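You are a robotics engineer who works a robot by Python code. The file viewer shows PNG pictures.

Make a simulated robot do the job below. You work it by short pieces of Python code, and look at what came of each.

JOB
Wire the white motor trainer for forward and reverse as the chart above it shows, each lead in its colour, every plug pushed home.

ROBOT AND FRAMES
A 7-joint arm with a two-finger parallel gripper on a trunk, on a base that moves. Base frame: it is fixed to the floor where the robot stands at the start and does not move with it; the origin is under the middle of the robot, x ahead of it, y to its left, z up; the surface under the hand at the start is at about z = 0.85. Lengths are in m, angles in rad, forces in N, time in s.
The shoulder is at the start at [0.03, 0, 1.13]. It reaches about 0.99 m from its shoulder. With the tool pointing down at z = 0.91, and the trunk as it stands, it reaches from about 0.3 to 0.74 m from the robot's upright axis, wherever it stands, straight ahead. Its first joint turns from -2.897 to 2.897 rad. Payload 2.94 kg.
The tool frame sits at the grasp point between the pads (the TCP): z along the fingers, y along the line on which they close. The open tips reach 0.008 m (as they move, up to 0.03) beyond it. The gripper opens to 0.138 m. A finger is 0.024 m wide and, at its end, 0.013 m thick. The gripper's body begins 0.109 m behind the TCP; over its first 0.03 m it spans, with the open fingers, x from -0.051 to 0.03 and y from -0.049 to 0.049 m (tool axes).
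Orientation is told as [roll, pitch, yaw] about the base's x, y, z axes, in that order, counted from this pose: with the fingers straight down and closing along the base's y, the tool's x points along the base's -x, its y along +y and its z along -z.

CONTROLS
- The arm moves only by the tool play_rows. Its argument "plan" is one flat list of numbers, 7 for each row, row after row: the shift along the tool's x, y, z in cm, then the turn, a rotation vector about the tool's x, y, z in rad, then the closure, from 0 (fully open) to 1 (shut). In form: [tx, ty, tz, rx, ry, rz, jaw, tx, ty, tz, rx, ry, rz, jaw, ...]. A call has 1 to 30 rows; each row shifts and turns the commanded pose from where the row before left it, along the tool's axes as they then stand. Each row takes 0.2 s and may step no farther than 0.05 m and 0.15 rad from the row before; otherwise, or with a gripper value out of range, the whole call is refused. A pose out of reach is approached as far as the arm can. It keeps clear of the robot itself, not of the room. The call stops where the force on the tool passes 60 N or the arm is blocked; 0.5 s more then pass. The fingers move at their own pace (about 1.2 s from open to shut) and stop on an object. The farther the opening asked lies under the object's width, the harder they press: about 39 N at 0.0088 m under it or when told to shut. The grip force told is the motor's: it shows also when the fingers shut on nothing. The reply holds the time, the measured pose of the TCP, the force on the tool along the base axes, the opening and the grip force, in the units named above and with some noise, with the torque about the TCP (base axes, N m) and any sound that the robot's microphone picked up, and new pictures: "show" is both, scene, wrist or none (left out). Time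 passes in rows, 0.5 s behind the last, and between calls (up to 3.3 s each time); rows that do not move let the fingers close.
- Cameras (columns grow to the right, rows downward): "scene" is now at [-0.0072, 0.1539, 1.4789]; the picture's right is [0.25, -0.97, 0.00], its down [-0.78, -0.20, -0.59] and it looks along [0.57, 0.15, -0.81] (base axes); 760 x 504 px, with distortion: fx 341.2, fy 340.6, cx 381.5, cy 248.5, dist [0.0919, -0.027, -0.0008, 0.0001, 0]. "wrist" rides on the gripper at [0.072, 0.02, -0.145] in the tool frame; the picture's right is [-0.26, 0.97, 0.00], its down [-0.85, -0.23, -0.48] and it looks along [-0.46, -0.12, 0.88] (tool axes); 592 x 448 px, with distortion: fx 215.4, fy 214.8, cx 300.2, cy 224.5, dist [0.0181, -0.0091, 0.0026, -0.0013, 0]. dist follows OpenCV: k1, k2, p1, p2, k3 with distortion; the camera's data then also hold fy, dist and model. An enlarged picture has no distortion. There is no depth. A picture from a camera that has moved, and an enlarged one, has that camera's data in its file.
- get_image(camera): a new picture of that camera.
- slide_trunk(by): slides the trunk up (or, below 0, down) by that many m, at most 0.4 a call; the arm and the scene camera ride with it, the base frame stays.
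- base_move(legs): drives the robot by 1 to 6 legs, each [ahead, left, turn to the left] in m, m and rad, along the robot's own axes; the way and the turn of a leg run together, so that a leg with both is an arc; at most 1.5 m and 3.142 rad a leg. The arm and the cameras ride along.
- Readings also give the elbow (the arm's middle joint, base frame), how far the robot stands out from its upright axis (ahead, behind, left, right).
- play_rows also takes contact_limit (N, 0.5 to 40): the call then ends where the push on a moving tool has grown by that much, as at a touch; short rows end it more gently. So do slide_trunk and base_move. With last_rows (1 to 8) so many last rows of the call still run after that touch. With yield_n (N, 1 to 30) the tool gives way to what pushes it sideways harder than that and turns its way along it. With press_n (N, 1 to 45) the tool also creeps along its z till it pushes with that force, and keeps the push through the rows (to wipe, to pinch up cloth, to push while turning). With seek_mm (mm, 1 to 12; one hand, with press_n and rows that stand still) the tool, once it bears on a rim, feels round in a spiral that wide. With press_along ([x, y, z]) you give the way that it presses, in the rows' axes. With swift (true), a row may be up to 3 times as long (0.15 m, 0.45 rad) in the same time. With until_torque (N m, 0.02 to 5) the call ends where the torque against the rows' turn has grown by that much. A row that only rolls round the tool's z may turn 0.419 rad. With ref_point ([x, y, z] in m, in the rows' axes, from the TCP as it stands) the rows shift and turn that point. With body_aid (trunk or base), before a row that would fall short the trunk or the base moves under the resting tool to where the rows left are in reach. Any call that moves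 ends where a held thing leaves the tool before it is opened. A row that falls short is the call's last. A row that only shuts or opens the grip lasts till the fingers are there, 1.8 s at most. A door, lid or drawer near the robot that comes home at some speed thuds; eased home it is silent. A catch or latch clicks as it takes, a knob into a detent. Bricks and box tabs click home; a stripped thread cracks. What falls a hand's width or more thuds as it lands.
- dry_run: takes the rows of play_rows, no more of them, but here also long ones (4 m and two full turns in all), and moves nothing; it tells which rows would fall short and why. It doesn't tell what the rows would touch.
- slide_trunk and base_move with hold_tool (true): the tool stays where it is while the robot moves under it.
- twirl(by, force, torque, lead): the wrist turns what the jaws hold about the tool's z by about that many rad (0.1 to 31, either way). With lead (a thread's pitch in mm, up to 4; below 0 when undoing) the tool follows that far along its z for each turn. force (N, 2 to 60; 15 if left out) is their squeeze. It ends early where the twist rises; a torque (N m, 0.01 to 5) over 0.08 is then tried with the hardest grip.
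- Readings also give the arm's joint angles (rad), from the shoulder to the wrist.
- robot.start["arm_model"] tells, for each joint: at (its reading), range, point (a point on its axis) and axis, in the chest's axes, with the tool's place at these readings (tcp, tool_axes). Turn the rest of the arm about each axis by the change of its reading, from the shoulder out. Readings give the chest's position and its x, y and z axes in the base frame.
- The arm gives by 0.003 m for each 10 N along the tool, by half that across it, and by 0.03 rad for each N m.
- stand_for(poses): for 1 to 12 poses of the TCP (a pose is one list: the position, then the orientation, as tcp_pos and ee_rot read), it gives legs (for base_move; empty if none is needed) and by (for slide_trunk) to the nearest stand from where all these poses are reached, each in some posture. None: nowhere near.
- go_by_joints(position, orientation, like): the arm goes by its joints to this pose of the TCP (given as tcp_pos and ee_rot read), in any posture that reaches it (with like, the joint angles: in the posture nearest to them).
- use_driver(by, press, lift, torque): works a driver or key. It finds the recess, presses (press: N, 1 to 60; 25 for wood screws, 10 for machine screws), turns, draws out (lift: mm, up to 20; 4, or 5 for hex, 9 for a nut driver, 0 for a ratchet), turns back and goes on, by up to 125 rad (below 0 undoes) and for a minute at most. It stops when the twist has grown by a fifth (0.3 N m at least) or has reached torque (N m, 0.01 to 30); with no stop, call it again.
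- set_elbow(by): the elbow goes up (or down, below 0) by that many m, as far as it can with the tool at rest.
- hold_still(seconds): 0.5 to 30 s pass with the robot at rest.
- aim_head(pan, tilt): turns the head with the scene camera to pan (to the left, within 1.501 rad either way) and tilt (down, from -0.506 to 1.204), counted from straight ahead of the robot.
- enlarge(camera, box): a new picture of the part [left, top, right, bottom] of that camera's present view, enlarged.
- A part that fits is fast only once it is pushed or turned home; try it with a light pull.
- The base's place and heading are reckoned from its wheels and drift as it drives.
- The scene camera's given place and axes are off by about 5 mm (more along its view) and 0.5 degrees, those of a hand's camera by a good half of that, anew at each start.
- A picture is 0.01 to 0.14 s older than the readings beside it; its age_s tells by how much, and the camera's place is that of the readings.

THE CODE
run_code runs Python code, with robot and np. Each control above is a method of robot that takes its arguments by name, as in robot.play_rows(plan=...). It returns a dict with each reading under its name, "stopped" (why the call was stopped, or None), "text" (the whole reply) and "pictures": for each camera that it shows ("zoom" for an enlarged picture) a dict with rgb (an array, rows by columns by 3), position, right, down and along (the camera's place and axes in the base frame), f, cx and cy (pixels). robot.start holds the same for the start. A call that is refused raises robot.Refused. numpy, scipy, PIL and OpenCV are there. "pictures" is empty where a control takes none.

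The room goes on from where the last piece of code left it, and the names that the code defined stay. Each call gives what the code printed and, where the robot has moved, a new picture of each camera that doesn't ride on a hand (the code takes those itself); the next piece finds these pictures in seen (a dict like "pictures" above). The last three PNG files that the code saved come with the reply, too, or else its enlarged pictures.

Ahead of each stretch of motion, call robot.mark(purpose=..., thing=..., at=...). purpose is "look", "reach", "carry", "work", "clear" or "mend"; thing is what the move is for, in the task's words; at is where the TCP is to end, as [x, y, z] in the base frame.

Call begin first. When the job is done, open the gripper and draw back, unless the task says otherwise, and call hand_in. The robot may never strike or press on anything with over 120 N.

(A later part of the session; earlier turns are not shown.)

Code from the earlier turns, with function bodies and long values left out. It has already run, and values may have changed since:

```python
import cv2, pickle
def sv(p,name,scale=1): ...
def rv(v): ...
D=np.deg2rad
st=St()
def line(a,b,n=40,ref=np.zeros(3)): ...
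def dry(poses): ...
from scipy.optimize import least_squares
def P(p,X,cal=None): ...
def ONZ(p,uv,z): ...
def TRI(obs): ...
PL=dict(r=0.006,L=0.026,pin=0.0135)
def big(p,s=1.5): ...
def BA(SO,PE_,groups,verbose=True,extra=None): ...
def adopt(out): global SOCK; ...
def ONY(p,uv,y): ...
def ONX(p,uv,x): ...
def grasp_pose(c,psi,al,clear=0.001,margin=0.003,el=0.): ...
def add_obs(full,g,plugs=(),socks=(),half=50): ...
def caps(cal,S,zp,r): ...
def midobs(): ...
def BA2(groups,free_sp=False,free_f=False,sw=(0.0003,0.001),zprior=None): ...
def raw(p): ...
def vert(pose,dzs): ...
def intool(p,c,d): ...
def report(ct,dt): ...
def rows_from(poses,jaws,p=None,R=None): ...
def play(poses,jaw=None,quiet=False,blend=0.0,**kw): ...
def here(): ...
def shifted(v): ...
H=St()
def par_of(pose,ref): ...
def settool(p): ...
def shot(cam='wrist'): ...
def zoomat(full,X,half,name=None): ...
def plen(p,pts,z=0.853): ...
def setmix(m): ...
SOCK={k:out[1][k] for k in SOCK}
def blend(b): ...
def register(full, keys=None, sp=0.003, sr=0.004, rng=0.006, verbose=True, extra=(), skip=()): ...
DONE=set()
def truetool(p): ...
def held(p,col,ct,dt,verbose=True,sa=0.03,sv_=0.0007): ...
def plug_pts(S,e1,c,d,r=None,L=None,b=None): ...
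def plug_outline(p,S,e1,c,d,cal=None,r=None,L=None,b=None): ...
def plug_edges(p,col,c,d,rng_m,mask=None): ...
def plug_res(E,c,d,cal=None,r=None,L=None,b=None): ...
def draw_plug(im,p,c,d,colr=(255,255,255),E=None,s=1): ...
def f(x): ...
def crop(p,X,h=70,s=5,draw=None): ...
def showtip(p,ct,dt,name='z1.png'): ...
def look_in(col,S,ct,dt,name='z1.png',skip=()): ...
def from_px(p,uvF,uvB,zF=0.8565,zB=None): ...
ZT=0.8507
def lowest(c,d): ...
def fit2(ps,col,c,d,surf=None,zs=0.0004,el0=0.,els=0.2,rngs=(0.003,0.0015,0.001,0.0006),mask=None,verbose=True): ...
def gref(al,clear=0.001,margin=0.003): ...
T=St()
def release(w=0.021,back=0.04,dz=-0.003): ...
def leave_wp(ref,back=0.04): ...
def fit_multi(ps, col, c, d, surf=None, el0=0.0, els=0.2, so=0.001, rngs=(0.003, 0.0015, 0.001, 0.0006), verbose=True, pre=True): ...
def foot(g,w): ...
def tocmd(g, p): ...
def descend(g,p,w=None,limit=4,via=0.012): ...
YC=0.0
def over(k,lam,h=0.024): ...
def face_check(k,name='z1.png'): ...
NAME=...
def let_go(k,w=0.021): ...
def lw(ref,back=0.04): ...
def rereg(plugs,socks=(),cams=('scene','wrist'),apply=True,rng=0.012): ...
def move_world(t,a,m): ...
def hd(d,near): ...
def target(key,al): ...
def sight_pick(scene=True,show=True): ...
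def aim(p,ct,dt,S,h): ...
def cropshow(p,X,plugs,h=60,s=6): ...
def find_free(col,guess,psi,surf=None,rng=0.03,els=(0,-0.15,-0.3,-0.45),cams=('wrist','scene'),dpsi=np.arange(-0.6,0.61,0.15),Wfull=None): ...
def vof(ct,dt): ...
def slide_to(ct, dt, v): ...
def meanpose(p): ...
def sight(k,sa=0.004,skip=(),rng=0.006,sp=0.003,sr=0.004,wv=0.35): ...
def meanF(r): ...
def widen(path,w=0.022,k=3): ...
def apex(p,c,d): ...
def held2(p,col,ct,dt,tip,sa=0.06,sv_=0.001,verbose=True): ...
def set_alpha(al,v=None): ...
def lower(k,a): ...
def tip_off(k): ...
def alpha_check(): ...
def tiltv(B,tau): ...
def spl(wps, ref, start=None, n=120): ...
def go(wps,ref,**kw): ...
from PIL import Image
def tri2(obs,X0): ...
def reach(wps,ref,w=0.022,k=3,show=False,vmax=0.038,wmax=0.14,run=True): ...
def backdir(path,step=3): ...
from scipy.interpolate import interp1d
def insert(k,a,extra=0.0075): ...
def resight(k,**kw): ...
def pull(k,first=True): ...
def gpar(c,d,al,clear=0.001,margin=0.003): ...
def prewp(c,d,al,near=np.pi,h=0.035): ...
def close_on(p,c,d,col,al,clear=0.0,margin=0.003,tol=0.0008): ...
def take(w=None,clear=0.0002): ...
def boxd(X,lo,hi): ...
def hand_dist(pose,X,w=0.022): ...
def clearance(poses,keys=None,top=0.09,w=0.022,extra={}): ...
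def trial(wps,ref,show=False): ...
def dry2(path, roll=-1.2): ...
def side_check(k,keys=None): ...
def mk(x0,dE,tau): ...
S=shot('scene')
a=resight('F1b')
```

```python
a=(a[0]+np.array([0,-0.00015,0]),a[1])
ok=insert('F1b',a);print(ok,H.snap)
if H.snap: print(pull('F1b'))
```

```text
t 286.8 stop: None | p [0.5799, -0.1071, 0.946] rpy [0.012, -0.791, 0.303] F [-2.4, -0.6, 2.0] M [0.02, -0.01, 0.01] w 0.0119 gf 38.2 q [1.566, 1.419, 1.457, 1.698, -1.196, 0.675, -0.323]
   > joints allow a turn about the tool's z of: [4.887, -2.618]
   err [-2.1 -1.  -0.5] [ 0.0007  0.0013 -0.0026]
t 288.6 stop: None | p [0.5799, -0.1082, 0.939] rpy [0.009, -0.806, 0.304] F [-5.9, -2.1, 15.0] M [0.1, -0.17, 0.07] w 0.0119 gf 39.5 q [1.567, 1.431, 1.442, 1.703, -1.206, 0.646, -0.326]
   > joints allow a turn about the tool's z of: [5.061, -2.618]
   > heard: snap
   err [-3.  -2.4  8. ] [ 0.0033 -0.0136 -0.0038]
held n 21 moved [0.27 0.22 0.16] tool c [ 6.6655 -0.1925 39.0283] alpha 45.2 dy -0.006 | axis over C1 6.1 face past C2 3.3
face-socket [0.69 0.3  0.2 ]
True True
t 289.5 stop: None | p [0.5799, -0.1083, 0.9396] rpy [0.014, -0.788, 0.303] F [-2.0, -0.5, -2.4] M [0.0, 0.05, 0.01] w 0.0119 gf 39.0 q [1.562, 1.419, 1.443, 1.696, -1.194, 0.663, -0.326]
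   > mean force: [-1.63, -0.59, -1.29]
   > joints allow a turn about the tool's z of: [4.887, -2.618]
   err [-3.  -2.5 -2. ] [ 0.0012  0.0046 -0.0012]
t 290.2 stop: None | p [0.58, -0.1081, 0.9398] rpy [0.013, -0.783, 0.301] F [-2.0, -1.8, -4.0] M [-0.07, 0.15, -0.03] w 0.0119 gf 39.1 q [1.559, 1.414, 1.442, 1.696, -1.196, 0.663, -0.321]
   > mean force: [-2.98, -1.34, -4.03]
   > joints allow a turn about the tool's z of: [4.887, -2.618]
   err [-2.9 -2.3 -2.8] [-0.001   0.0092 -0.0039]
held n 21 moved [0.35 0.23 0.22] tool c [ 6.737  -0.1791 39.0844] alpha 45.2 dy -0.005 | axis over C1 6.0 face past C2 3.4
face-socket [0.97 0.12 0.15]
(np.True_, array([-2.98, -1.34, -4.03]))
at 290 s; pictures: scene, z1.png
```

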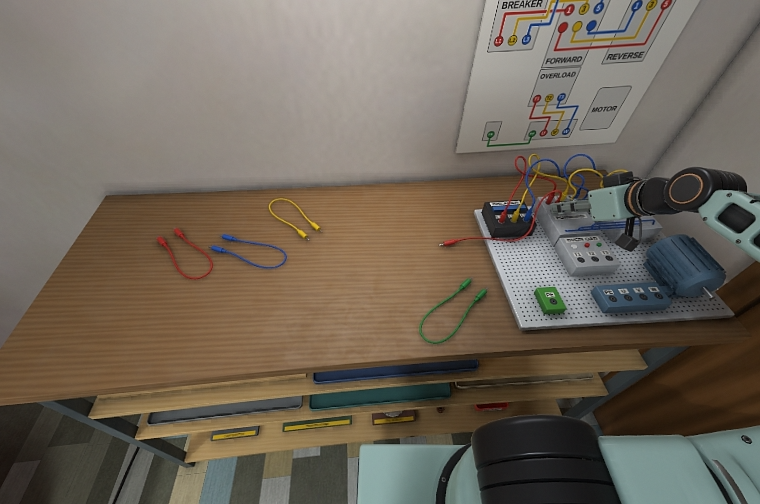

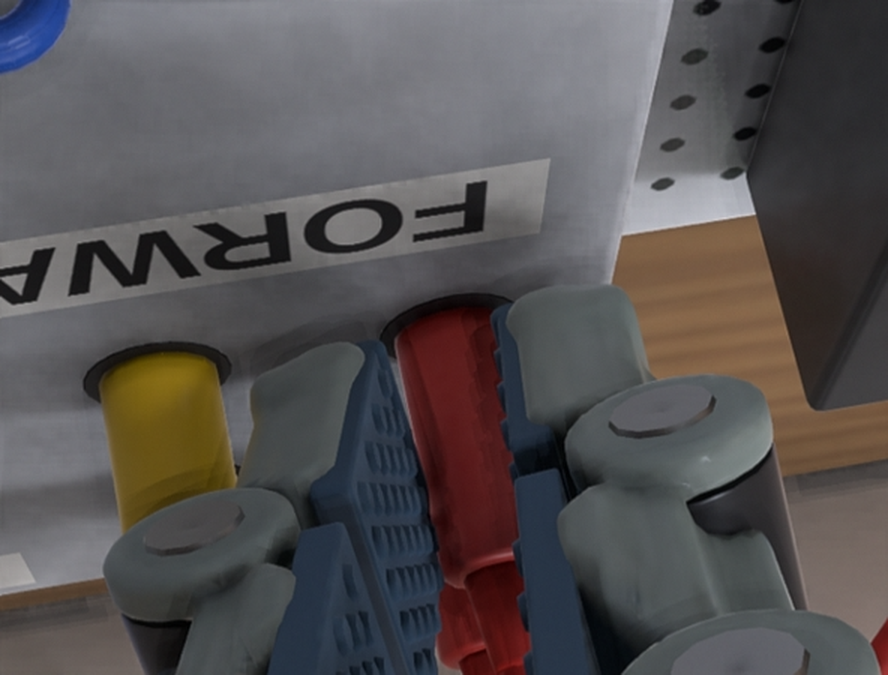

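```python
S=shot('scene');g=ONZ(S,np.array([443.,244.]),0.858);print(g)
c,d=find_free('r',g,D(102),cams=('scene','wrist'),Wfull=H.W)
zs=zoomat(S,np.array([520.,195.]),63,'s.png');W=H.W;zw=zoomat(W,np.array([395.,225.]),90,'w.png')
T.al=D(45)
for yaw,roll in((0,0),(-12,6),(-16,7),(-20,6),(-20,9)):
    T.yaw=D(yaw);T.roll=D(roll);g=gpar(T.c,T.d,T.al,0.0003);print(yaw,roll,end=' ');clearance([g],top=0.12);print('   foot z',np.round((np.array(foot(g,0.022))[:,:,2]-ZT)*1e3,1).tolist())
```

```text
[0.5398 0.1656 0.858 ]
scene coarse 0.89 [0.5422 0.1633 0.8563] [-0.0568  0.9536 -0.2955]
wrist coarse 0.8
plug [0.5424 0.163  0.8566] psi 100.6 el -8.0 low 0.8507 [(48, 0.19), (48, 0.2)] off [[-0.4, 0.3, -0.1], [0.4, -0.3, 0.2]]
plug [0.5424 0.163  0.8566] psi 100.6 el -8.0 low 0.8507 [(48, 0.19), (48, 0.2)] off [[-0.4, 0.3, -0.1], [0.4, -0.3, 0.2]]
0 0 clear {'L1': (-38.6, 0, 'body'), 'L3': (-0.4, 0, 'wrist'), 'L2': (-17.4, 0, 'body')}
   foot z [[3.3, 3.3], [3.3, 3.3]]
-12 6 clear {'L1': (-11.8, 0, 'body'), 'L3': (0.2, 0, 'wrist'), 'L2': (-6.0, 0, 'body')}
   foot z [[4.4, 5.8], [2.1, 0.8]]
-16 7 clear {'L1': (-3.4, 0, 'body'), 'L3': (13.7, 0, 'wrist'), 'L2': (5.2, 0, 'body')}
   foot z [[4.6, 6.2], [2.0, 0.4]]
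-20 6 clear {'L1': (3.6, 0, 'body'), 'L3': (23.4, 0, 'wrist'), 'L2': (13.1, 0, 'body')}
   foot z [[4.4, 5.8], [2.1, 0.8]]
-20 9 clear {'L1': (7.2, 0, 'body'), 'L2': (18.1, 0, 'body')}
   foot z [[5.0, 7.0], [1.6, -0.4]]
at 290 s; pictures: z1.png, s.png, w.png
```

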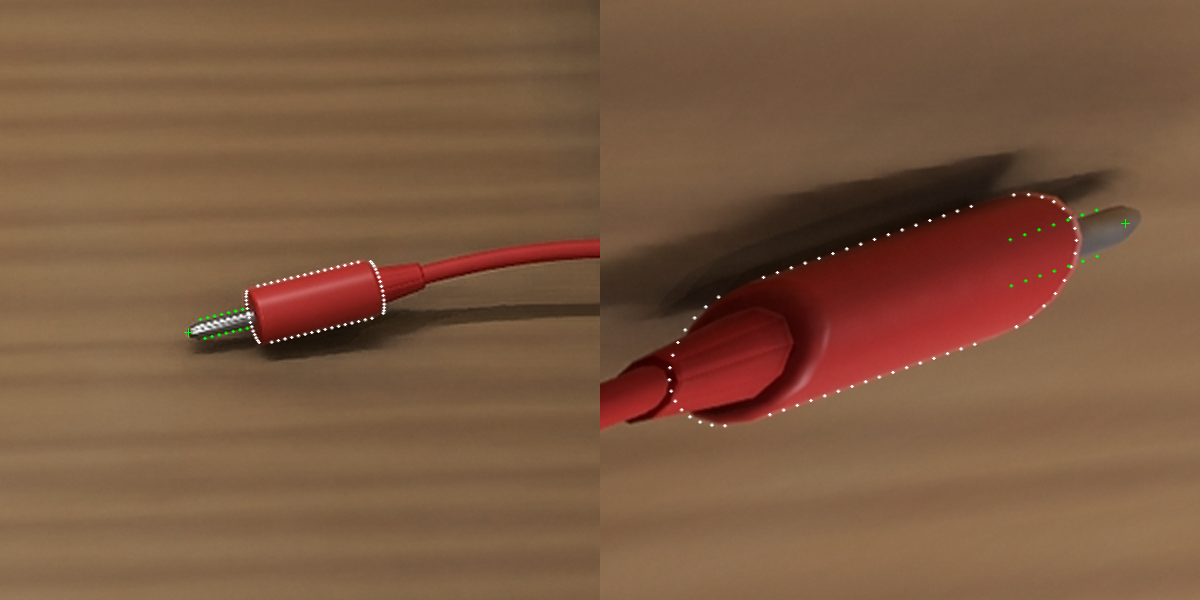

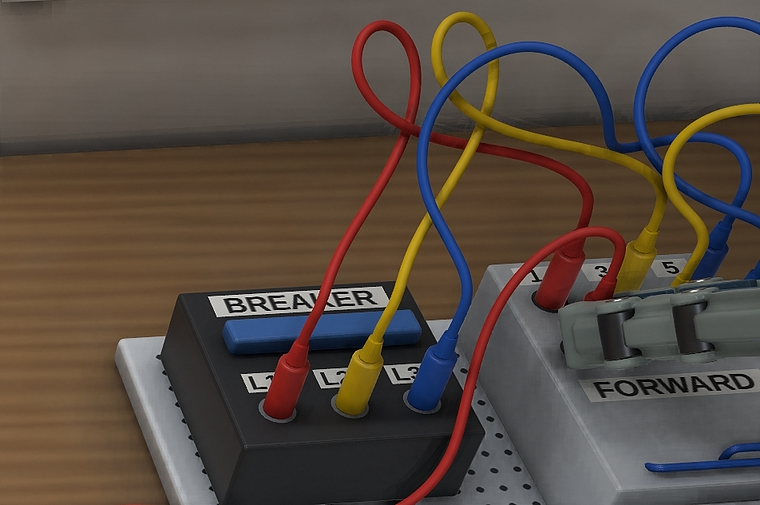

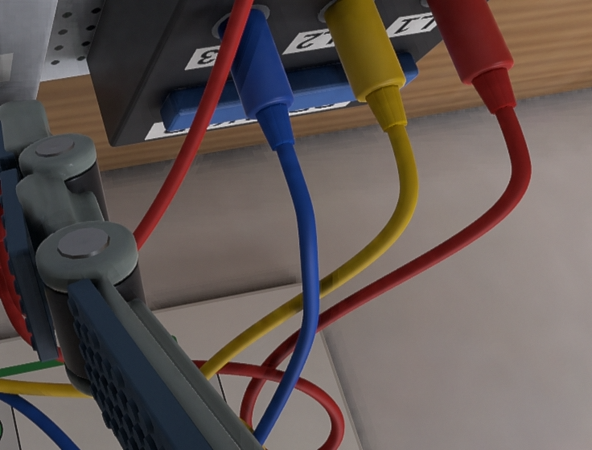

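```python
def trace(pa,ca,pb,cb):
    ca=np.array(ca,float);cc=interp1d(np.arange(len(ca)),ca,axis=0,kind='cubic')(np.linspace(0,len(ca)-1,150));out=[]
    for u in cb:
        X,e=min((TRI([(pb,np.array(u,float)),(pa,c)]) for c in cc),key=lambda t:t[1][0]);out.append(np.r_[X,e[0]*1e3])
    return np.array(out)
CAB={}
for k,ca,cb in (('c1',[(302,342),(318,303),(338,258),(365,210),(392,165),(408,125),(415,80),(405,35)],[(506,108),(520,145),(518,185),(490,218),(440,250),(380,285),(330,315),(285,350),(255,390)]),
  ('c2',[(378,335),(395,300),(410,258),(432,212),(460,165),(483,120),(492,70),(482,25)],[(397,125),(408,165),(405,215),(375,255),(330,288),(280,318),(230,355)]),
  ('c3',[(452,335),(465,300),(462,265),(440,225),(425,185),(425,140),(440,98),(480,60),(530,48)],[(285,145),(300,190),(310,250),(311,310),(298,370),(270,425)])):
    X=trace(zs,ca,zw,cb);print(k);print(np.round(X,3));X=X[X[:,3]<1.5,:3];CAB[k]=interp1d(np.arange(len(X)),X,axis=0)(np.linspace(0,len(X)-1,30))
for al in (45,52):
  for yaw,roll in((-12,6),(-16,6),(-20,6)):
    T.yaw=D(yaw);T.roll=D(roll);g=gpar(T.c,T.d,D(al),0.0003);print(al,yaw,roll,end=' ');clearance([g],top=0.04,extra=CAB)
```

```text
c1
[[ 0.574  0.028  0.939  0.009]
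 [ 0.574  0.027  0.949  0.129]
 [ 0.577  0.025  0.959  0.182]
 [ 0.585  0.021  0.964  0.07 ]
 [ 0.596  0.014  0.968  0.135]
 [ 0.611  0.004  0.973  0.085]
 [ 0.623 -0.005  0.977  0.209]
 [ 0.637 -0.014  0.983  0.025]
 [ 0.652 -0.02   0.993  0.068]]
c2
[[ 0.576 -0.002  0.939  0.434]
 [ 0.576 -0.003  0.949  0.026]
 [ 0.581 -0.006  0.96   0.187]
 [ 0.59  -0.01   0.967  0.057]
 [ 0.602 -0.017  0.972  0.098]
 [ 0.615 -0.026  0.976  0.084]
 [ 0.629 -0.037  0.982  0.176]]
c3
[[ 0.578 -0.032  0.939  0.002]
 [ 0.578 -0.032  0.951  0.129]
 [ 0.585 -0.03   0.964  0.022]
 [ 0.607 -0.021  0.976  0.048]
 [ 0.627 -0.018  0.99   0.168]
 [ 0.641 -0.024  1.004  0.023]]
45 -12 6 clear {'L1': (-1.0, 0, 'body'), 'L2': (22.7, 0, 'body'), 'c1': (-8.1, 0, 'body'), 'c2': (15.0, 0, 'body')}
45 -16 6 clear {'L1': (0.6, 0, 'body'), 'L2': (21.4, 0, 'body'), 'c1': (-3.3, 0, 'body'), 'c2': (15.9, 0, 'body')}
45 -20 6 clear {'L1': (5.1, 0, 'body'), 'L2': (22.4, 0, 'body'), 'c1': (4.4, 0, 'body'), 'c2': (20.5, 0, 'body')}
52 -12 6 clear {'L1': (15.5, 0, 'body'), 'c1': (8.2, 0, 'body')}
52 -16 6 clear {'L1': (15.1, 0, 'body'), 'c1': (6.9, 0, 'body')}
52 -20 6 clear {'L1': (15.7, 0, 'body'), 'c1': (10.0, 0, 'body')}
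at 290 s; pictures: none, as the robot has not moved
```

```python
T.al=D(51);T.yaw=D(-13);T.roll=D(6);ref=gref(T.al,0.0003)
pw=prewp(T.c,T.d,T.al,D(90))
def mk(): return [lw(ref,0.05),[0.515,-0.085,1.0,D(178),D(120)],[0.49,0.03,1.015,D(133),D(92)],[0.525,0.135,0.95,D(96),D(66),*tiltv(180,5)],pw]
p=trial(mk(),ref);clearance(p[2:],keys=list(DONE)+['F1b'],top=0.05,extra=CAB)
if dry(p)['text'].startswith('every'):
    let_go('F1b',0.0175)
    robot.mark(purpose='reach',thing='free plug of the red lead',at=list(p[-1][0]-[0,0,0.035]))
    r=reach(mk(),ref,wmax=0.147,k=4)
```

```text
rows 20 dry: every row is in reach
clear {}
dry: every row is in reach
rows 20
dry: every row is in reach
t 295.7 stop: None | p [0.5397, 0.1347, 0.9189] rpy [0.119, 0.538, -1.554] F [0.0, -0.8, -0.3] M [-0.01, -0.01, -0.02] w 0.0224 gf 0.1 q [1.063, 1.08, 1.105, 1.653, -0.463, 0.904, 1.609]
   > joints allow a turn about the tool's z of: [2.269, -5.061]
   err [-1.9 -1.5 -1.2] [-0.0005  0.0026 -0.0026]
at 296 s; pictures: scene
```

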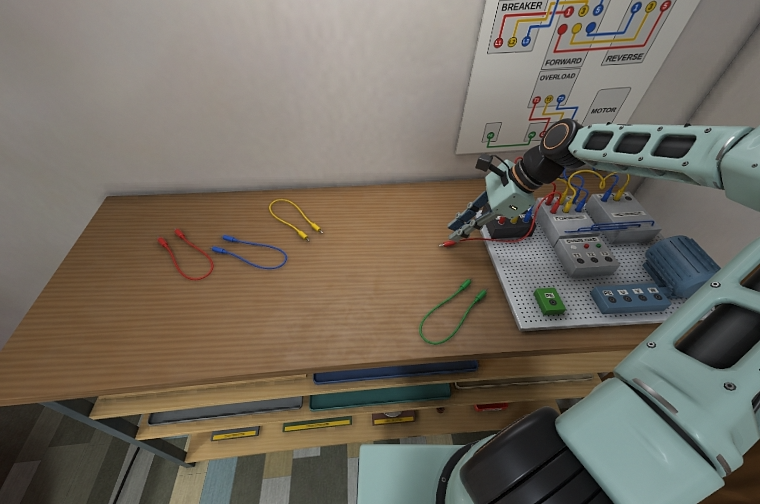

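```python
T.views=[];sight_pick();T.g=gpar(T.c1,T.d1,T.al,0.0005)
print(T.c1,T.d1);clearance([T.g],top=0.04,extra=CAB);print('   foot z',np.round((np.array(foot(T.g,0.022))[:,:,2]-ZT)*1e3,1).tolist())
```

```text
coarse [-0.9  0.2  0. ] 0.92
plug [0.5416 0.1632 0.8567] psi 101.3 el -7.8 low 0.8508 [(44, 0.09), (48, 0.1)] off [[-0.1, 0.1, -0.0], [0.1, -0.1, 0.8]]
[0.5417 0.1632 0.8575] [-0.1937  0.9716 -0.1363]
clear {'L1': (13.8, 0, 'body'), 'c1': (6.3, 0, 'body')}
   foot z [[5.5, 6.8], [3.2, 1.8]]
at 296 s; pictures: z1.png, w.png
```

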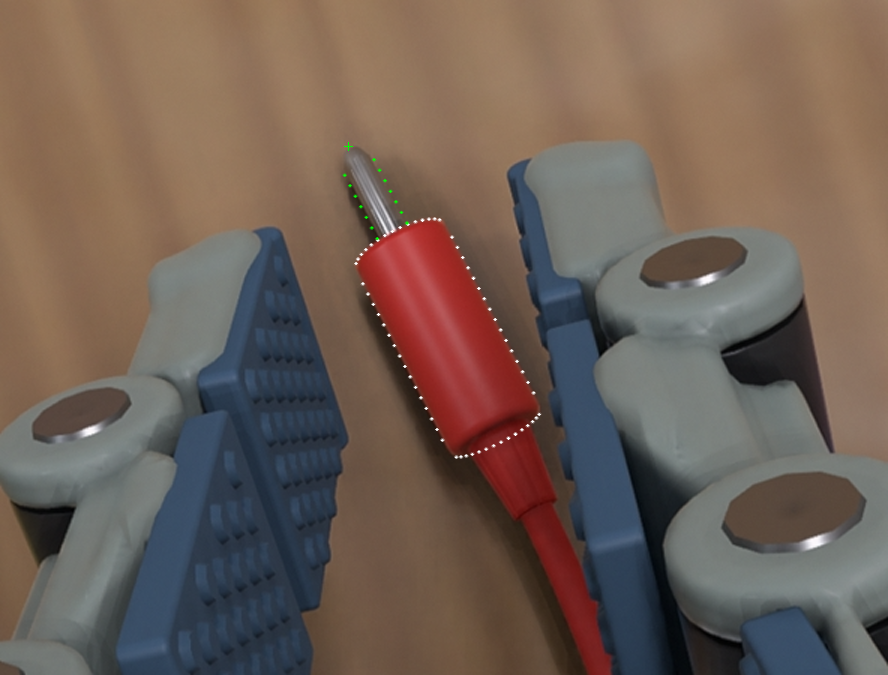

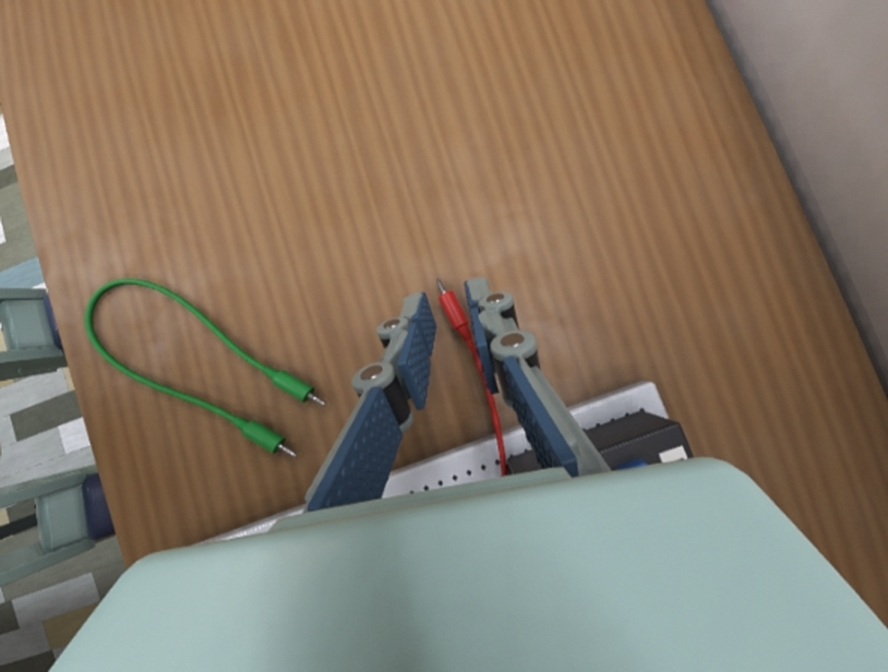

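```python
robot.mark(purpose='reach',thing='free plug of the red lead',at=list(T.g[0]))
if take(clear=0.0003): alpha_check()
```

```text
t 297.6 stop: None | p [0.5418, 0.1361, 0.8868] rpy [0.125, 0.54, -1.518] F [0.1, -0.9, -0.8] M [-0.01, 0.01, 0.01] w 0.0224 gf 0.1 q [1.037, 1.14, 1.077, 1.634, -0.504, 0.88, 1.578]
   > joints allow a turn about the tool's z of: [2.443, -4.887]
   err [-1.2 -2.   0.5] [0.0012 0.0013 0.0027]
plug [0.5411 0.163  0.8573] psi 101.4 el -7.8 low 0.8515 [(48, 0.27)]
tool c [ 6.567  -4.1451 39.1567] alpha 52.2 dy -0.219 | axis over C1 3.4 face past C2 2.8
trim [-1.1 -1.3 -1.5]
t 298.5 stop: None | p [0.5402, 0.1364, 0.8855] rpy [0.125, 0.54, -1.518] F [-0.3, -0.3, 0.7] M [-0.04, -0.01, 0.0] w 0.0123 gf 38.4 q [1.042, 1.14, 1.075, 1.639, -0.504, 0.878, 1.576]
   > joints allow a turn about the tool's z of: [2.443, -4.887]
   err [-1.7 -0.4  0.7] [0.0012 0.0013 0.0027]
held n 24 moved [ 1.99 -1.09 -2.55] tool c [10.4077 -1.0918 36.1171] alpha 52.2 dy -0.063 | axis over C1 8.1 face past C2 3.2
held n 24 moved [ 0.13  0.05 -0.31] tool c [10.5344 -1.0414 35.8046] alpha 52.2 dy -0.063 | axis over C1 8.4 face past C2 3.1
v by size 8.4 by height 4.5 -> 5.2
apex 12.1 grad 0.05 alpha 52.2 -> 44.4
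at 299 s; pictures: scene, z1.png
```

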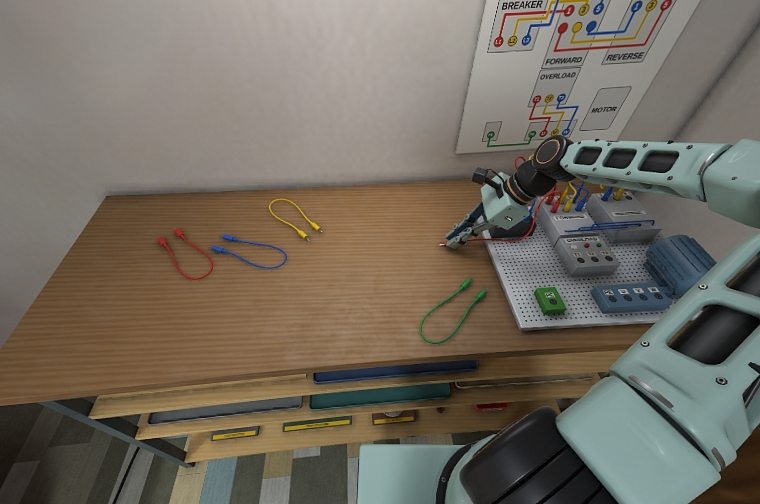

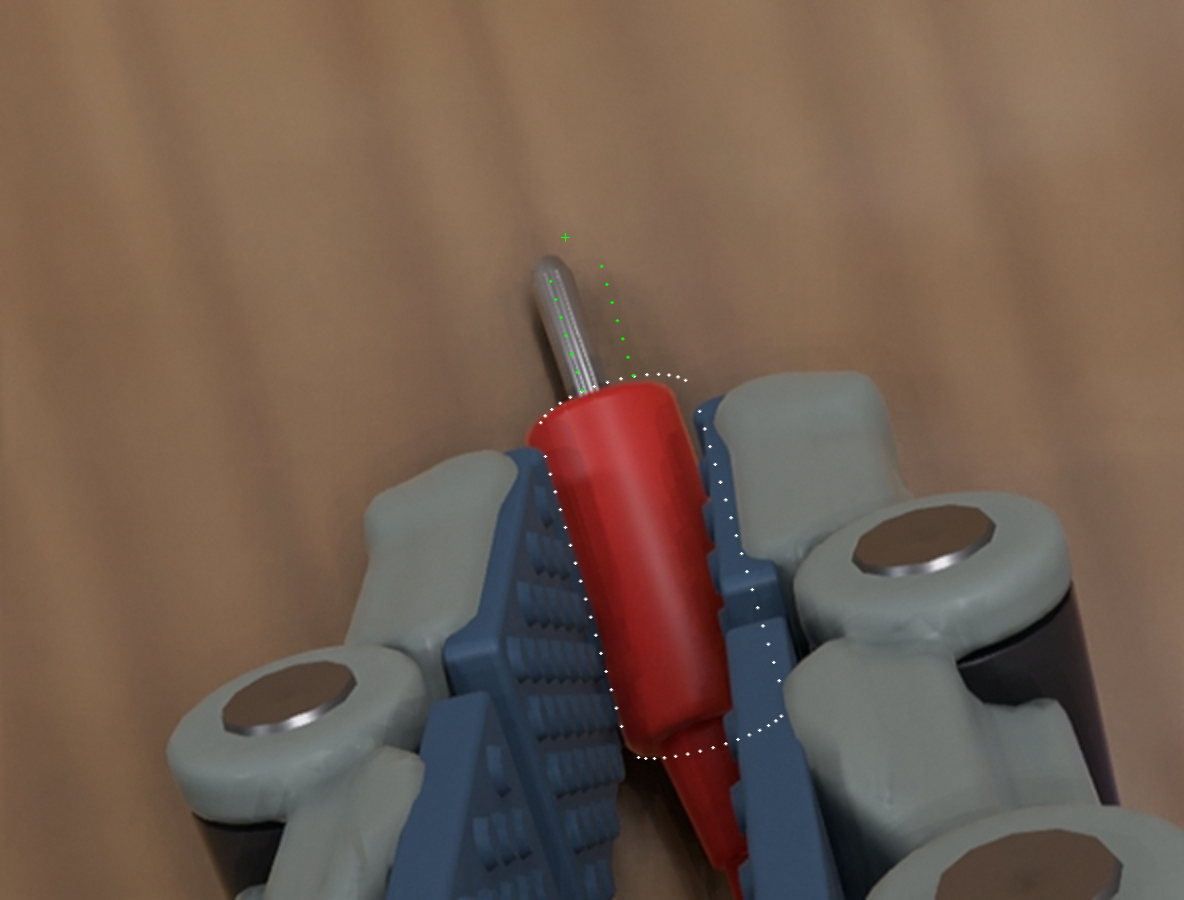

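```python
T.roll=0.;T.yaw=0.
H.ct[1]=-0.0006;H.dt[1]=-0.02;H.dt/=np.linalg.norm(H.dt)
blend(0.4);E_=np.pi/2+H.al
wps=[[0.533,0.153,0.897,D(91),D(62),*tiltv(180,6)],[0.498,0.075,0.962,D(110),D(80),*tiltv(180,3)],[0.485,-0.07,1.015,D(145),D(108)],[0.535,-0.235,1.015,D(168),D(132)],[0.63,-0.295,0.97,D(171),E_],over('R5',171)]
p=go(wps,H.ct,run=False,vmax=0.035,wmax=0.147);clearance(p,top=0.06,w=0.012,extra=CAB)
if dry(p)['text'].startswith('every'):
    robot.mark(purpose='carry',thing='red lead plug to REVERSE 5',at=list(p[-1][0]))
    r=go(wps,H.ct,vmax=0.035,wmax=0.147)
```

```text
rows 21
dry: every row is in reach
clear {'L1': (12.5, 0, 'body'), 'R3': (4.1, 20, 'finger'), 'c1': (16.9, 0, 'body')}
dry: every row is in reach
rows 21
dry: every row is in reach
t 303.1 stop: None | p [0.6215, -0.2941, 0.9641] rpy [0.0, -0.91, -0.163] F [0.9, 0.5, 0.0] M [0.01, 0.02, 0.0] w 0.012 gf 38.6 q [1.48, 1.356, 1.295, 1.37, -1.278, 0.44, -0.026]
   > joints allow a turn about the tool's z of: [4.712, -2.967]
   err [-1.7 -2.4  0.1] [ 0.0002  0.0014 -0.0059]
at 303 s; pictures: scene
```

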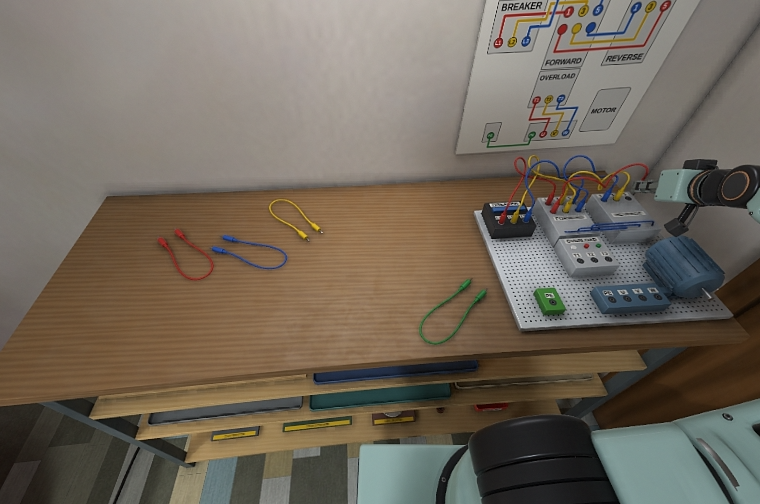

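```python
a=sight('R5',wv=0.15,sa=0.01)
S=shot('scene');zoomat(S,SOCK['R5']+[-0.06,0.03,0.03],80,'s.png')
```

```text
reg [-1.14  0.25  0.04 -0.09 -0.4  -0.11] sd [0.81 1.12 2.9  3.86 3.88 3.99]
    {'R5': [-0.0, 0.0]}
held n 24 moved [ 0.41 -0.59 -1.4 ] tool c [ 9.8747 -1.1931 37.6263] alpha 52.5 dy -0.057 | axis over C1 6.5 face past C2 3.6
v grasp 5.2 now 6.5; sideways slip 0.75
tip-socket [-1.73 -3.41 10.97] tilt [ 0.015 -0.008  0.   ]
at 303 s; pictures: z1.png, w.png, s.png
```

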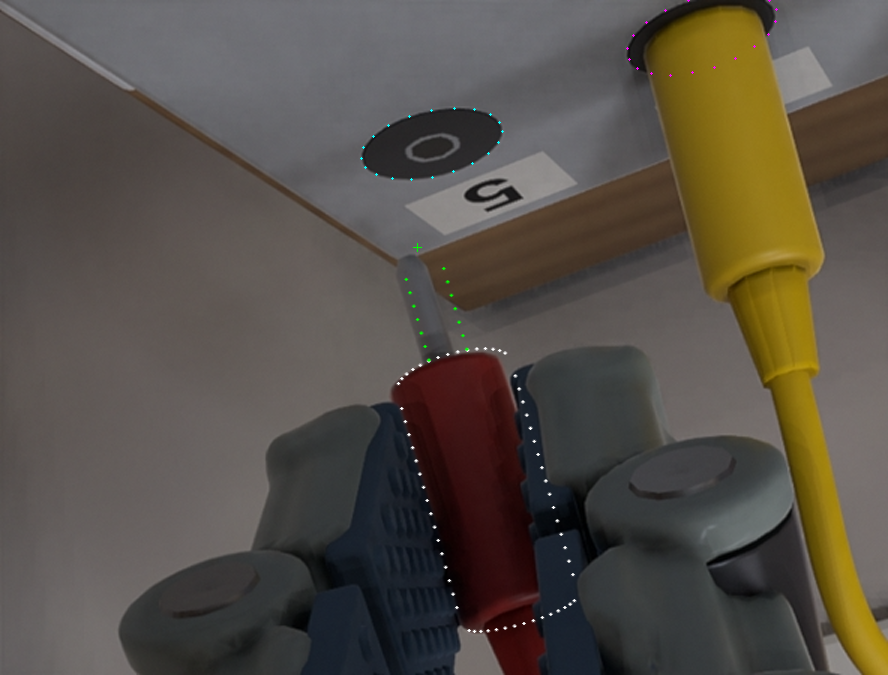

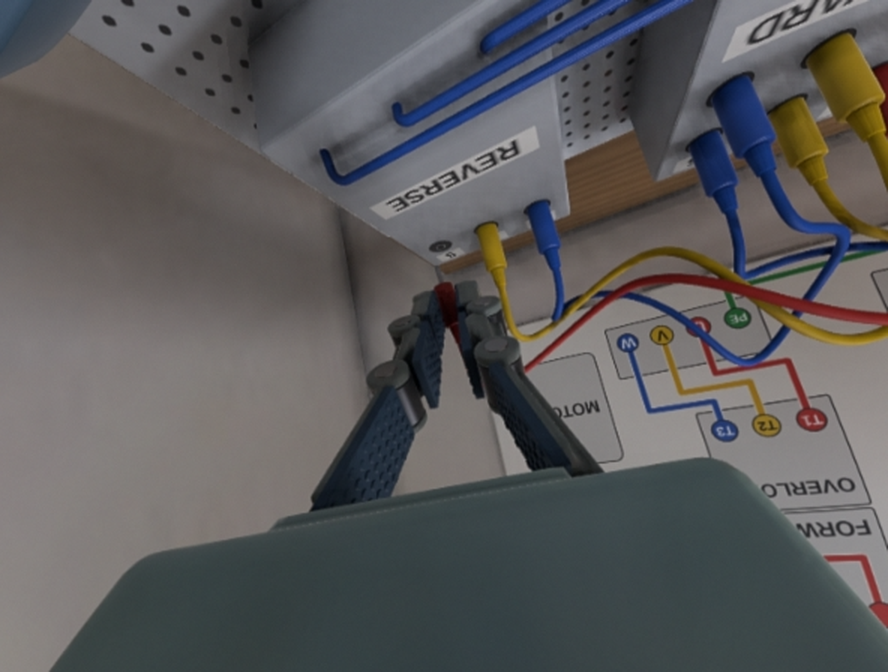

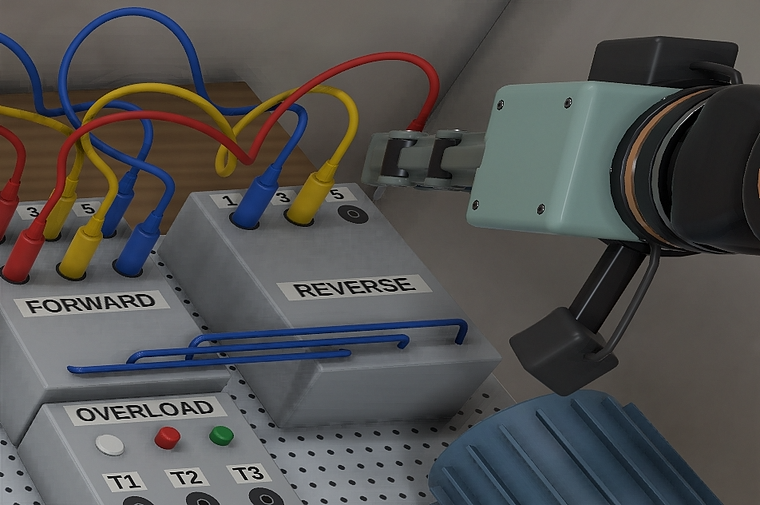

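```python
z=H.z;uv=P(z,SOCK['R5']+[0,0,0.012])[0];X0,Y0=220,80
cr=cv2.resize(z['rgb'][Y0:Y0+200,X0:X0+150],None,fx=5,fy=5,interpolation=cv2.INTER_CUBIC).astype(float);cr=np.clip((cr-20)*2.0,0,255).astype(np.uint8);Image.fromarray(cr).save('z1.png')
S=shot('scene');zs=zoomat(S,SOCK['R5']+[0,0.01,0.01],63);register(S,keys=['R5','T1','T2','T3'],extra=[zs])
uv=P(zs,SOCK['R5']+[0,0,0.008])[0];x0,y0=int(uv[0]-60),int(uv[1]-50);cr=cv2.resize(zs['rgb'][y0:y0+100,x0:x0+120],None,fx=8,fy=8,interpolation=cv2.INTER_CUBIC).astype(float);cr=np.clip((cr-30)*2.2,0,255).astype(np.uint8);Image.fromarray(cr).save('z2.png')
```

```text
reg [ 0.61  0.05 -0.35  0.11  0.05 -0.88] sd [1.53 1.61 2.25 2.21 1.95 1.8 ]
    {'R5': [-0.0, -0.0], 'T1': [0.0, -0.0], 'T2': [0.0, -0.0], 'T3': [-0.0, 0.1]}
at 303 s; pictures: z1.png, z2.png
```

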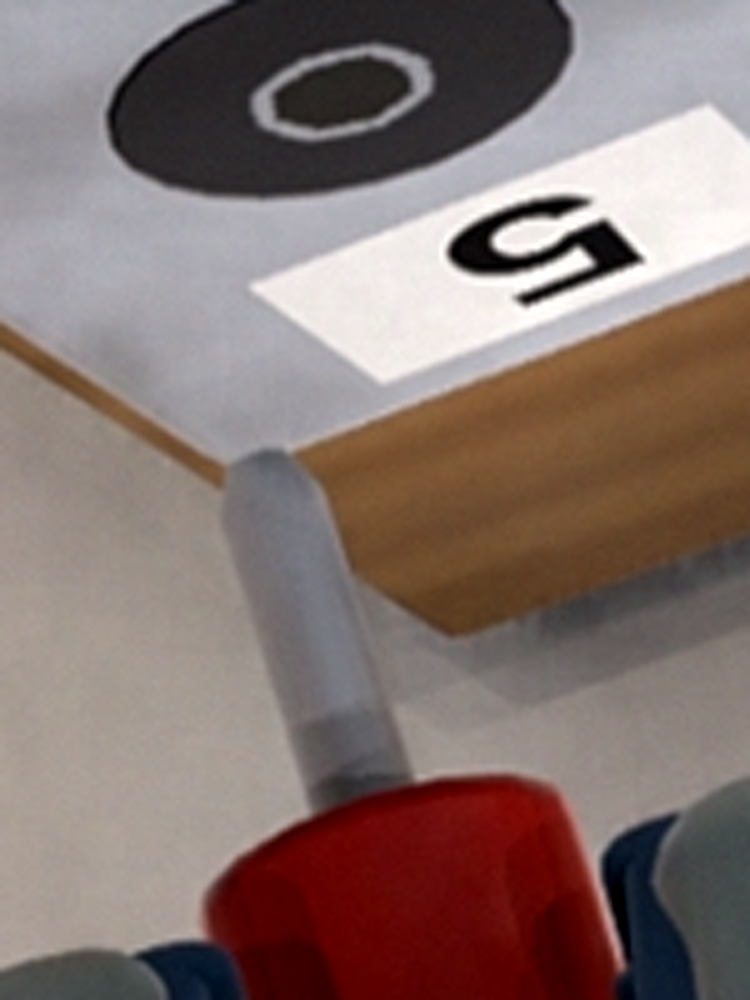

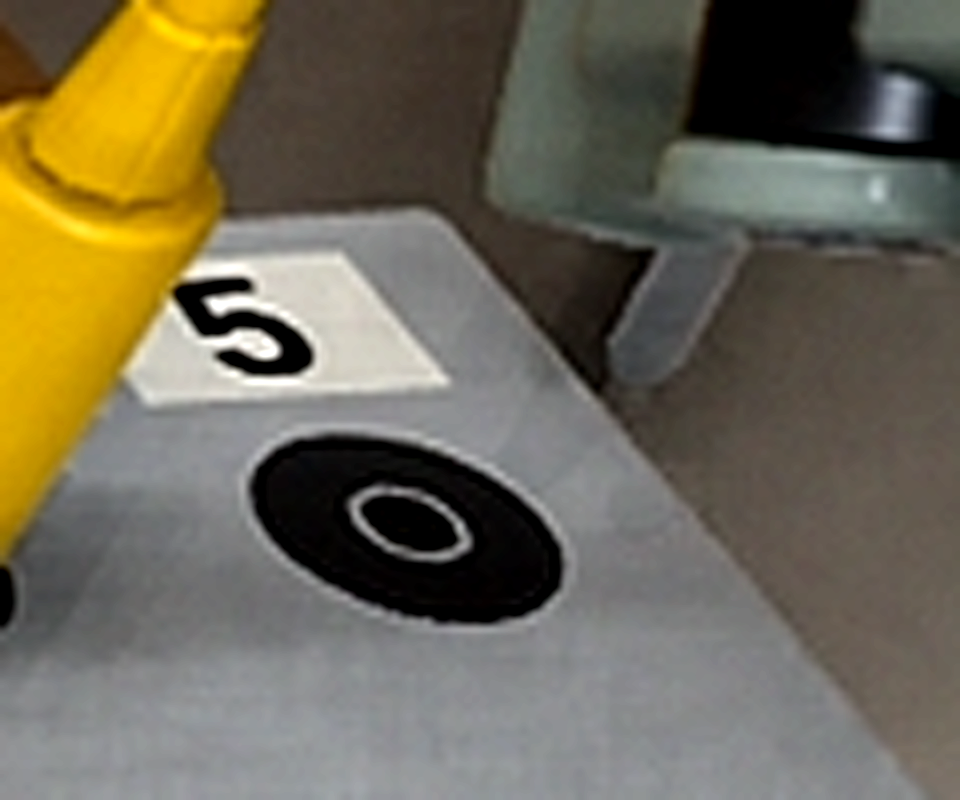

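```python
def pinfit(z,zs,wl,wt,sl,stp,ct,dt,sa=0.03,sy=0.1):
    tp,tR=truetool(z);al0=np.arctan2(dt[0],dt[2]);x=np.zeros(5)
    def un(x):
        al=al0+x[3]*0.02;d=np.array([np.sin(al),dt[1]+x[4]*0.01,np.cos(al)]);return ct+x[:3]*1e-3,d/np.linalg.norm(d)
    def lres(p,cw,dw,pts,tip):
        a,b=P(p,np.array([cw,cw+dw*0.0138]));u=(b-a)/np.linalg.norm(b-a);n=np.array([u[1],-u[0]])
        return np.r_[[(q-a)@n for q in pts],(tip-b)@n,(tip-b)@u*0.6]
    E=None
    for rg in(None,0.001,0.0006):
        c,d=un(x)
        if rg: E=plug_edges(z,H.col,tp+tR@c,tR@d,rg,lambda p_,X,S:(S[:,2]==1)|((((X-tp)@tR)[:,1]<0.0015)&(((X-tp)@tR)[:,2]<0.03)))
        def f(x):
            c,d=un(x);cw,dw=tp+tR@c,tR@d
            r=[lres(z,cw,dw,wl,wt)/0.4,[x[3]*0.02/sa,d[1]/sy,(vof(c,d)[0]-0.0054)/0.0012,(c[1]-d[1]*0.013-YC)/0.0008]]
            if zs is not None: r.append(lres(zs,cw,dw,sl,stp)/0.5)
            if E is not None: r.append(plug_res(E,cw,dw)/1.2)
            return np.concatenate(r)
        s=least_squares(f,x,loss='soft_l1',f_scale=1.5);x=s.x
    c,d=un(x);report(c,d);print(np.round(s.fun[:12],1));return c,d
cw_=lambda u:np.array([X0+(u[0]+0.5)/5-0.5,Y0+(u[1]+0.5)/5-0.5]);cs_=lambda u:np.array([x0+(u[0]+0.5)/8-0.5,y0+(u[1]+0.5)/8-0.5])
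H.c2,H.d2=pinfit(z,zs,[cw_((277,512)),cw_((360,795))],cw_((258,452)),[cs_((648,355)),cs_((702,255))],cs_((632,382)),H.c2,H.d2)
tp,tR=truetool(z);print('axis',tR@H.d2,(tp+tR@(H.c2+H.d2*0.014)-SOCK['R5'])*1e3)
sv(draw_plug(big(z,1.5),z,tp+tR@H.c2,tR@H.d2,s=1.5),'z1.png')
```

```text
tool c [ 9.3697 -2.0684 38.3665] alpha 52.0 dy -0.093 | axis over C1 5.8 face past C2 3.9
[-0.6  3.3 -0.8 -0.6 -0.3 -0.9  0.3 -1.1  0.6  0.1  0.4 -0.4]
axis [-0.0118 -0.092  -0.9957] [-1.9949 -4.6449 11.3308]
at 303 s; pictures: z1.png
```

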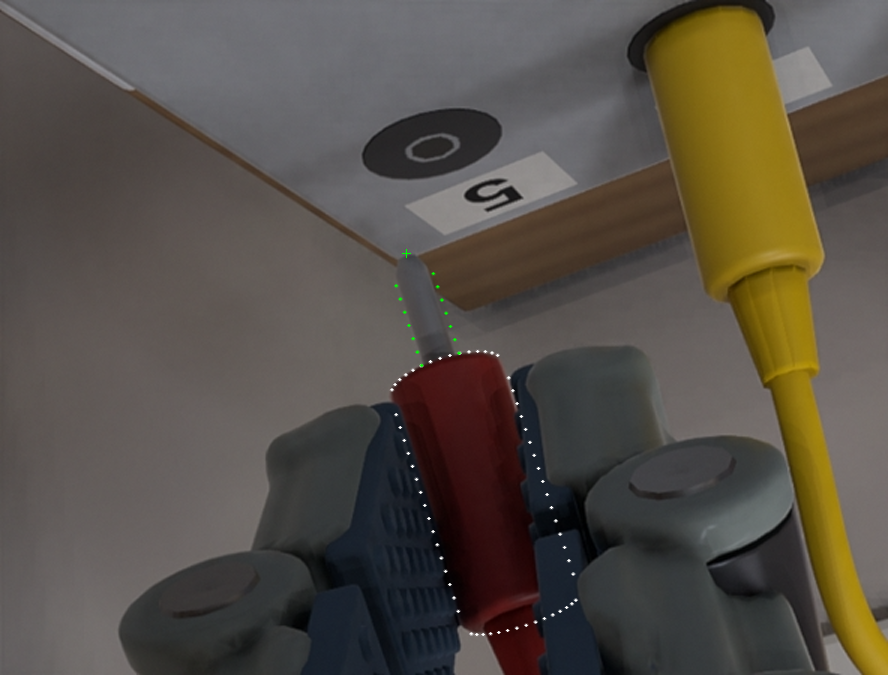

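```python
H.fy=0.3
def aim(p,ct,dt,S,h):
    tp,tR=truetool(p);d0=dt.copy();d0[1]=H.fy*dt[1];d0/=np.linalg.norm(d0);d=tR@d0;w=np.cross(d,[0,0,-1.]);Rn=rv(w)@tR;pn=S+np.array([0,0,h])-Rn@(ct+dt*PL['pin'])
    print('tip-socket',np.round((tp+tR@(ct+dt*PL['pin'])-S)*1e3,2),'tilt',np.round(w,3))
    return (st.cp+pn-tp,rv(w)@st.cR)
H.fy=0.95;H.ct=H.c2.copy();H.dt=H.d2.copy()
a=aim(z,H.c2,H.d2,SOCK['R5'],0.002)
robot.mark(purpose='work',thing='push the plug home in '+NAME['R5'],at=list(a[0]-[0,0,0.016]))
path=line(here(),(a[0]+[0,0,0.0015],a[1]),4)[-3:]
r=play(path+[path[-1]])
a=resight('R5',sp=0.0015);side_check('R5',['R5','T1','T2','T3'])
```

```text
tip-socket [-1.99 -4.64 11.33] tilt [ 0.087 -0.011  0.   ]
t 304.3 stop: None | p [0.6233, -0.2904, 0.956] rpy [0.152, -0.907, -0.278] F [-0.6, 0.0, -0.5] M [0.0, 0.02, 0.01] w 0.012 gf 38.7 q [1.482, 1.431, 1.358, 1.316, -1.192, 0.497, -0.119]
   > joints allow a turn about the tool's z of: [4.712, -2.967]
   err [-1.4  0.6 -0.4] [ 0.0046 -0.0047 -0.0011]
reg [-0.29 -0.74 -0.19  1.08 -0.42 -0.04] sd [0.72 0.79 1.47 3.59 3.56 3.97]
    {'R5': [-0.0, -0.0]}
tip-socket [0.22 1.08 3.7 ] tilt [-0.001  0.004  0.   ]
v 0.0057952548251423396
at 304 s; pictures: scene, z1.png, z2.png
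```

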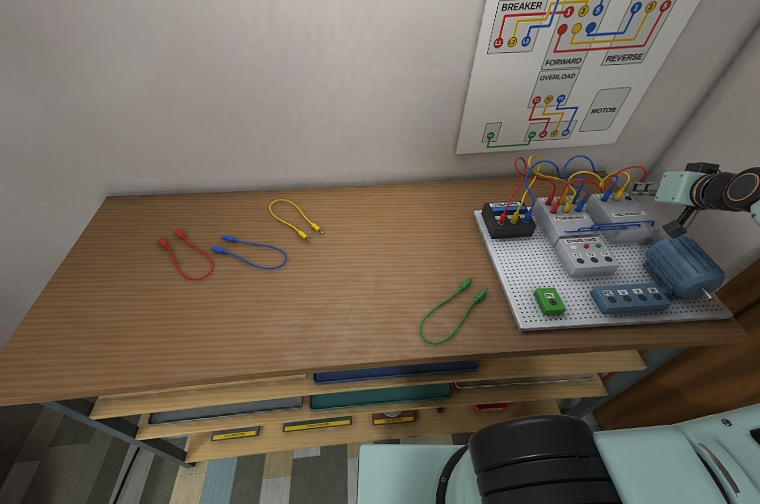

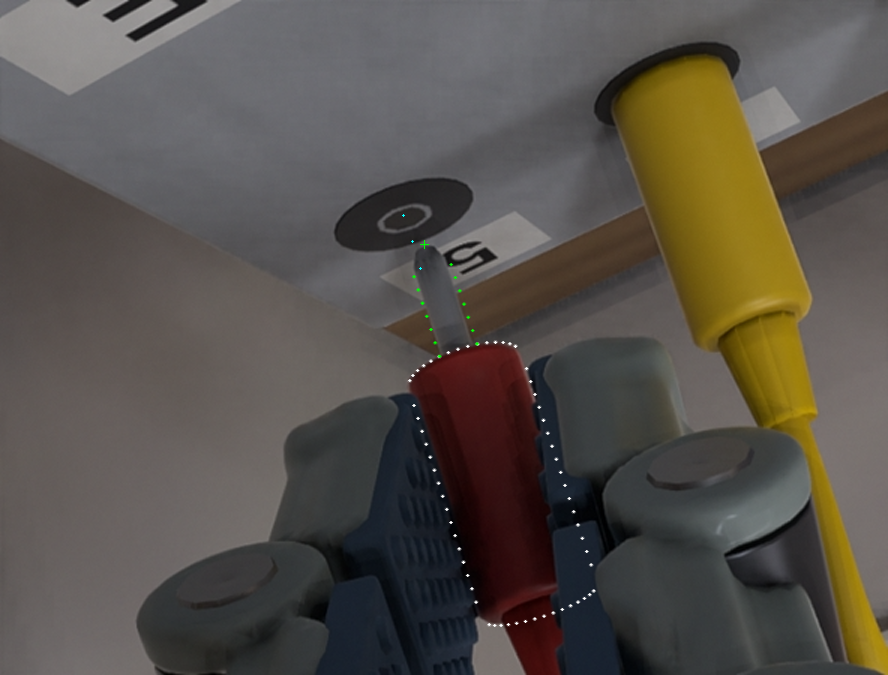

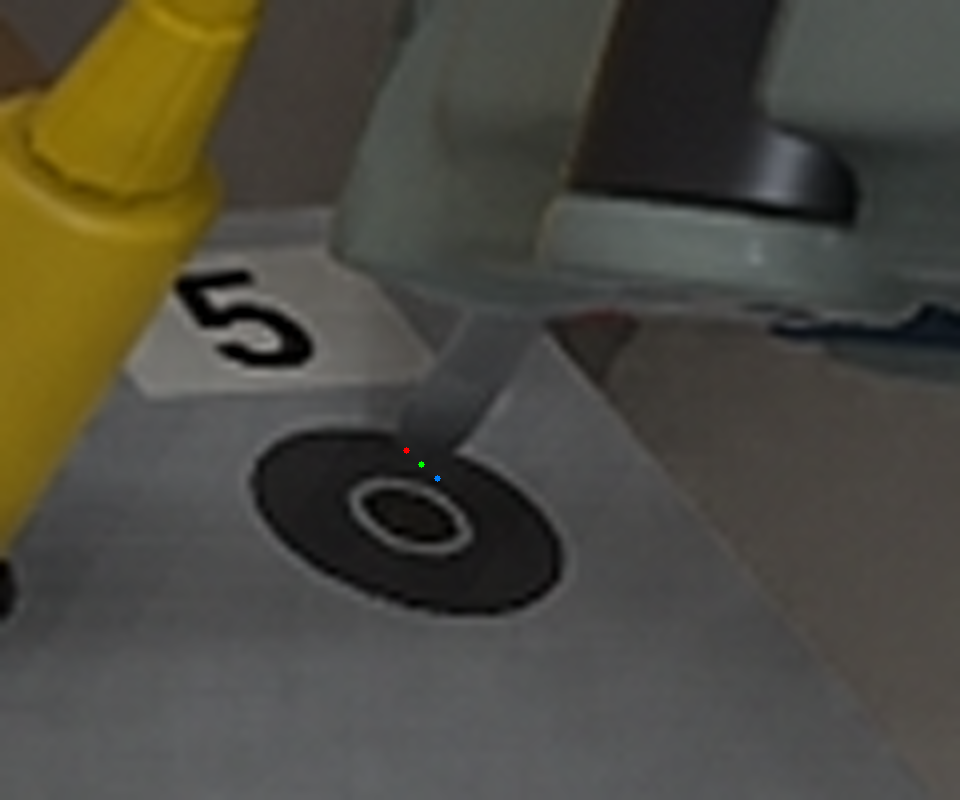

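```python
a=(a[0]+np.array([0.0001,-0.0001,0]),a[1])
ok=insert('R5',a);print(ok,H.snap)
if H.snap: print(pull('R5'))
H.fy=0.3
S=shot('scene');zoomat(S,SOCK['R5']+[-0.06,0.03,0.03],80,'s.png')
```

```text
t 305.7 stop: None | p [0.6235, -0.2927, 0.9499] rpy [0.144, -0.904, -0.273] F [-0.7, 0.4, 2.8] M [-0.02, -0.07, 0.02] w 0.012 gf 39.0 q [1.478, 1.44, 1.349, 1.307, -1.192, 0.494, -0.127]
   > joints allow a turn about the tool's z of: [4.712, -2.793]
   err [-1.3 -0.5  3.1] [ 0.0019 -0.0047 -0.0024]
t 307.3 stop: None | p [0.6234, -0.2923, 0.94] rpy [0.143, -0.918, -0.271] F [-1.2, 0.1, 11.6] M [-0.07, -0.32, 0.03] w 0.012 gf 38.6 q [1.48, 1.459, 1.335, 1.311, -1.197, 0.461, -0.14]
   > joints allow a turn about the tool's z of: [4.712, -2.793]
   > heard: snap
   err [-2.3 -0.1  8.7] [-0.0024 -0.018  -0.0011]
no sockets
held n 24 moved [0.15 0.87 0.1 ] tool c [ 9.5232 -1.1934 38.4627] alpha 52.1 dy -0.055 | axis over C1 5.8 face past C2 3.9
face-socket [ 0.95  1.75 -0.31]
True True
t 308.2 stop: None | p [0.6239, -0.2924, 0.9405] rpy [0.141, -0.898, -0.27] F [-2.0, 0.4, 0.8] M [-0.04, -0.03, -0.02] w 0.012 gf 38.8 q [1.475, 1.464, 1.356, 1.302, -1.223, 0.497, -0.122]
   > mean force: [-2.24, 0.43, 0.36]
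   > joints allow a turn about the tool's z of: [4.712, -2.793]
   err [-1.8 -0.2  0.2] [ 0.0017  0.0016 -0.0017]
t 308.9 stop: None | p [0.6232, -0.2937, 0.9395] rpy [0.14, -0.895, -0.269] F [-2.6, 1.1, -2.6] M [-0.11, 0.07, 0.01] w 0.012 gf 38.8 q [1.473, 1.463, 1.356, 1.3, -1.222, 0.501, -0.122]
   > mean force: [-2.8, 0.74, -1.73]
   > joints allow a turn about the tool's z of: [4.712, -2.793]
   err [-2.5 -1.5 -2.4] [ 0.0019  0.0046 -0.0015]
no sockets
held n 24 moved [0.13 0.95 0.07] tool c [ 9.4981 -1.1226 38.4365] alpha 52.1 dy -0.053 | axis over C1 5.8 face past C2 3.9
face-socket [1.14 1.6  1.54]
(np.False_, array([-2.8 ,  0.74, -1.73]))
at 309 s; pictures: scene, z1.png, s.png
```

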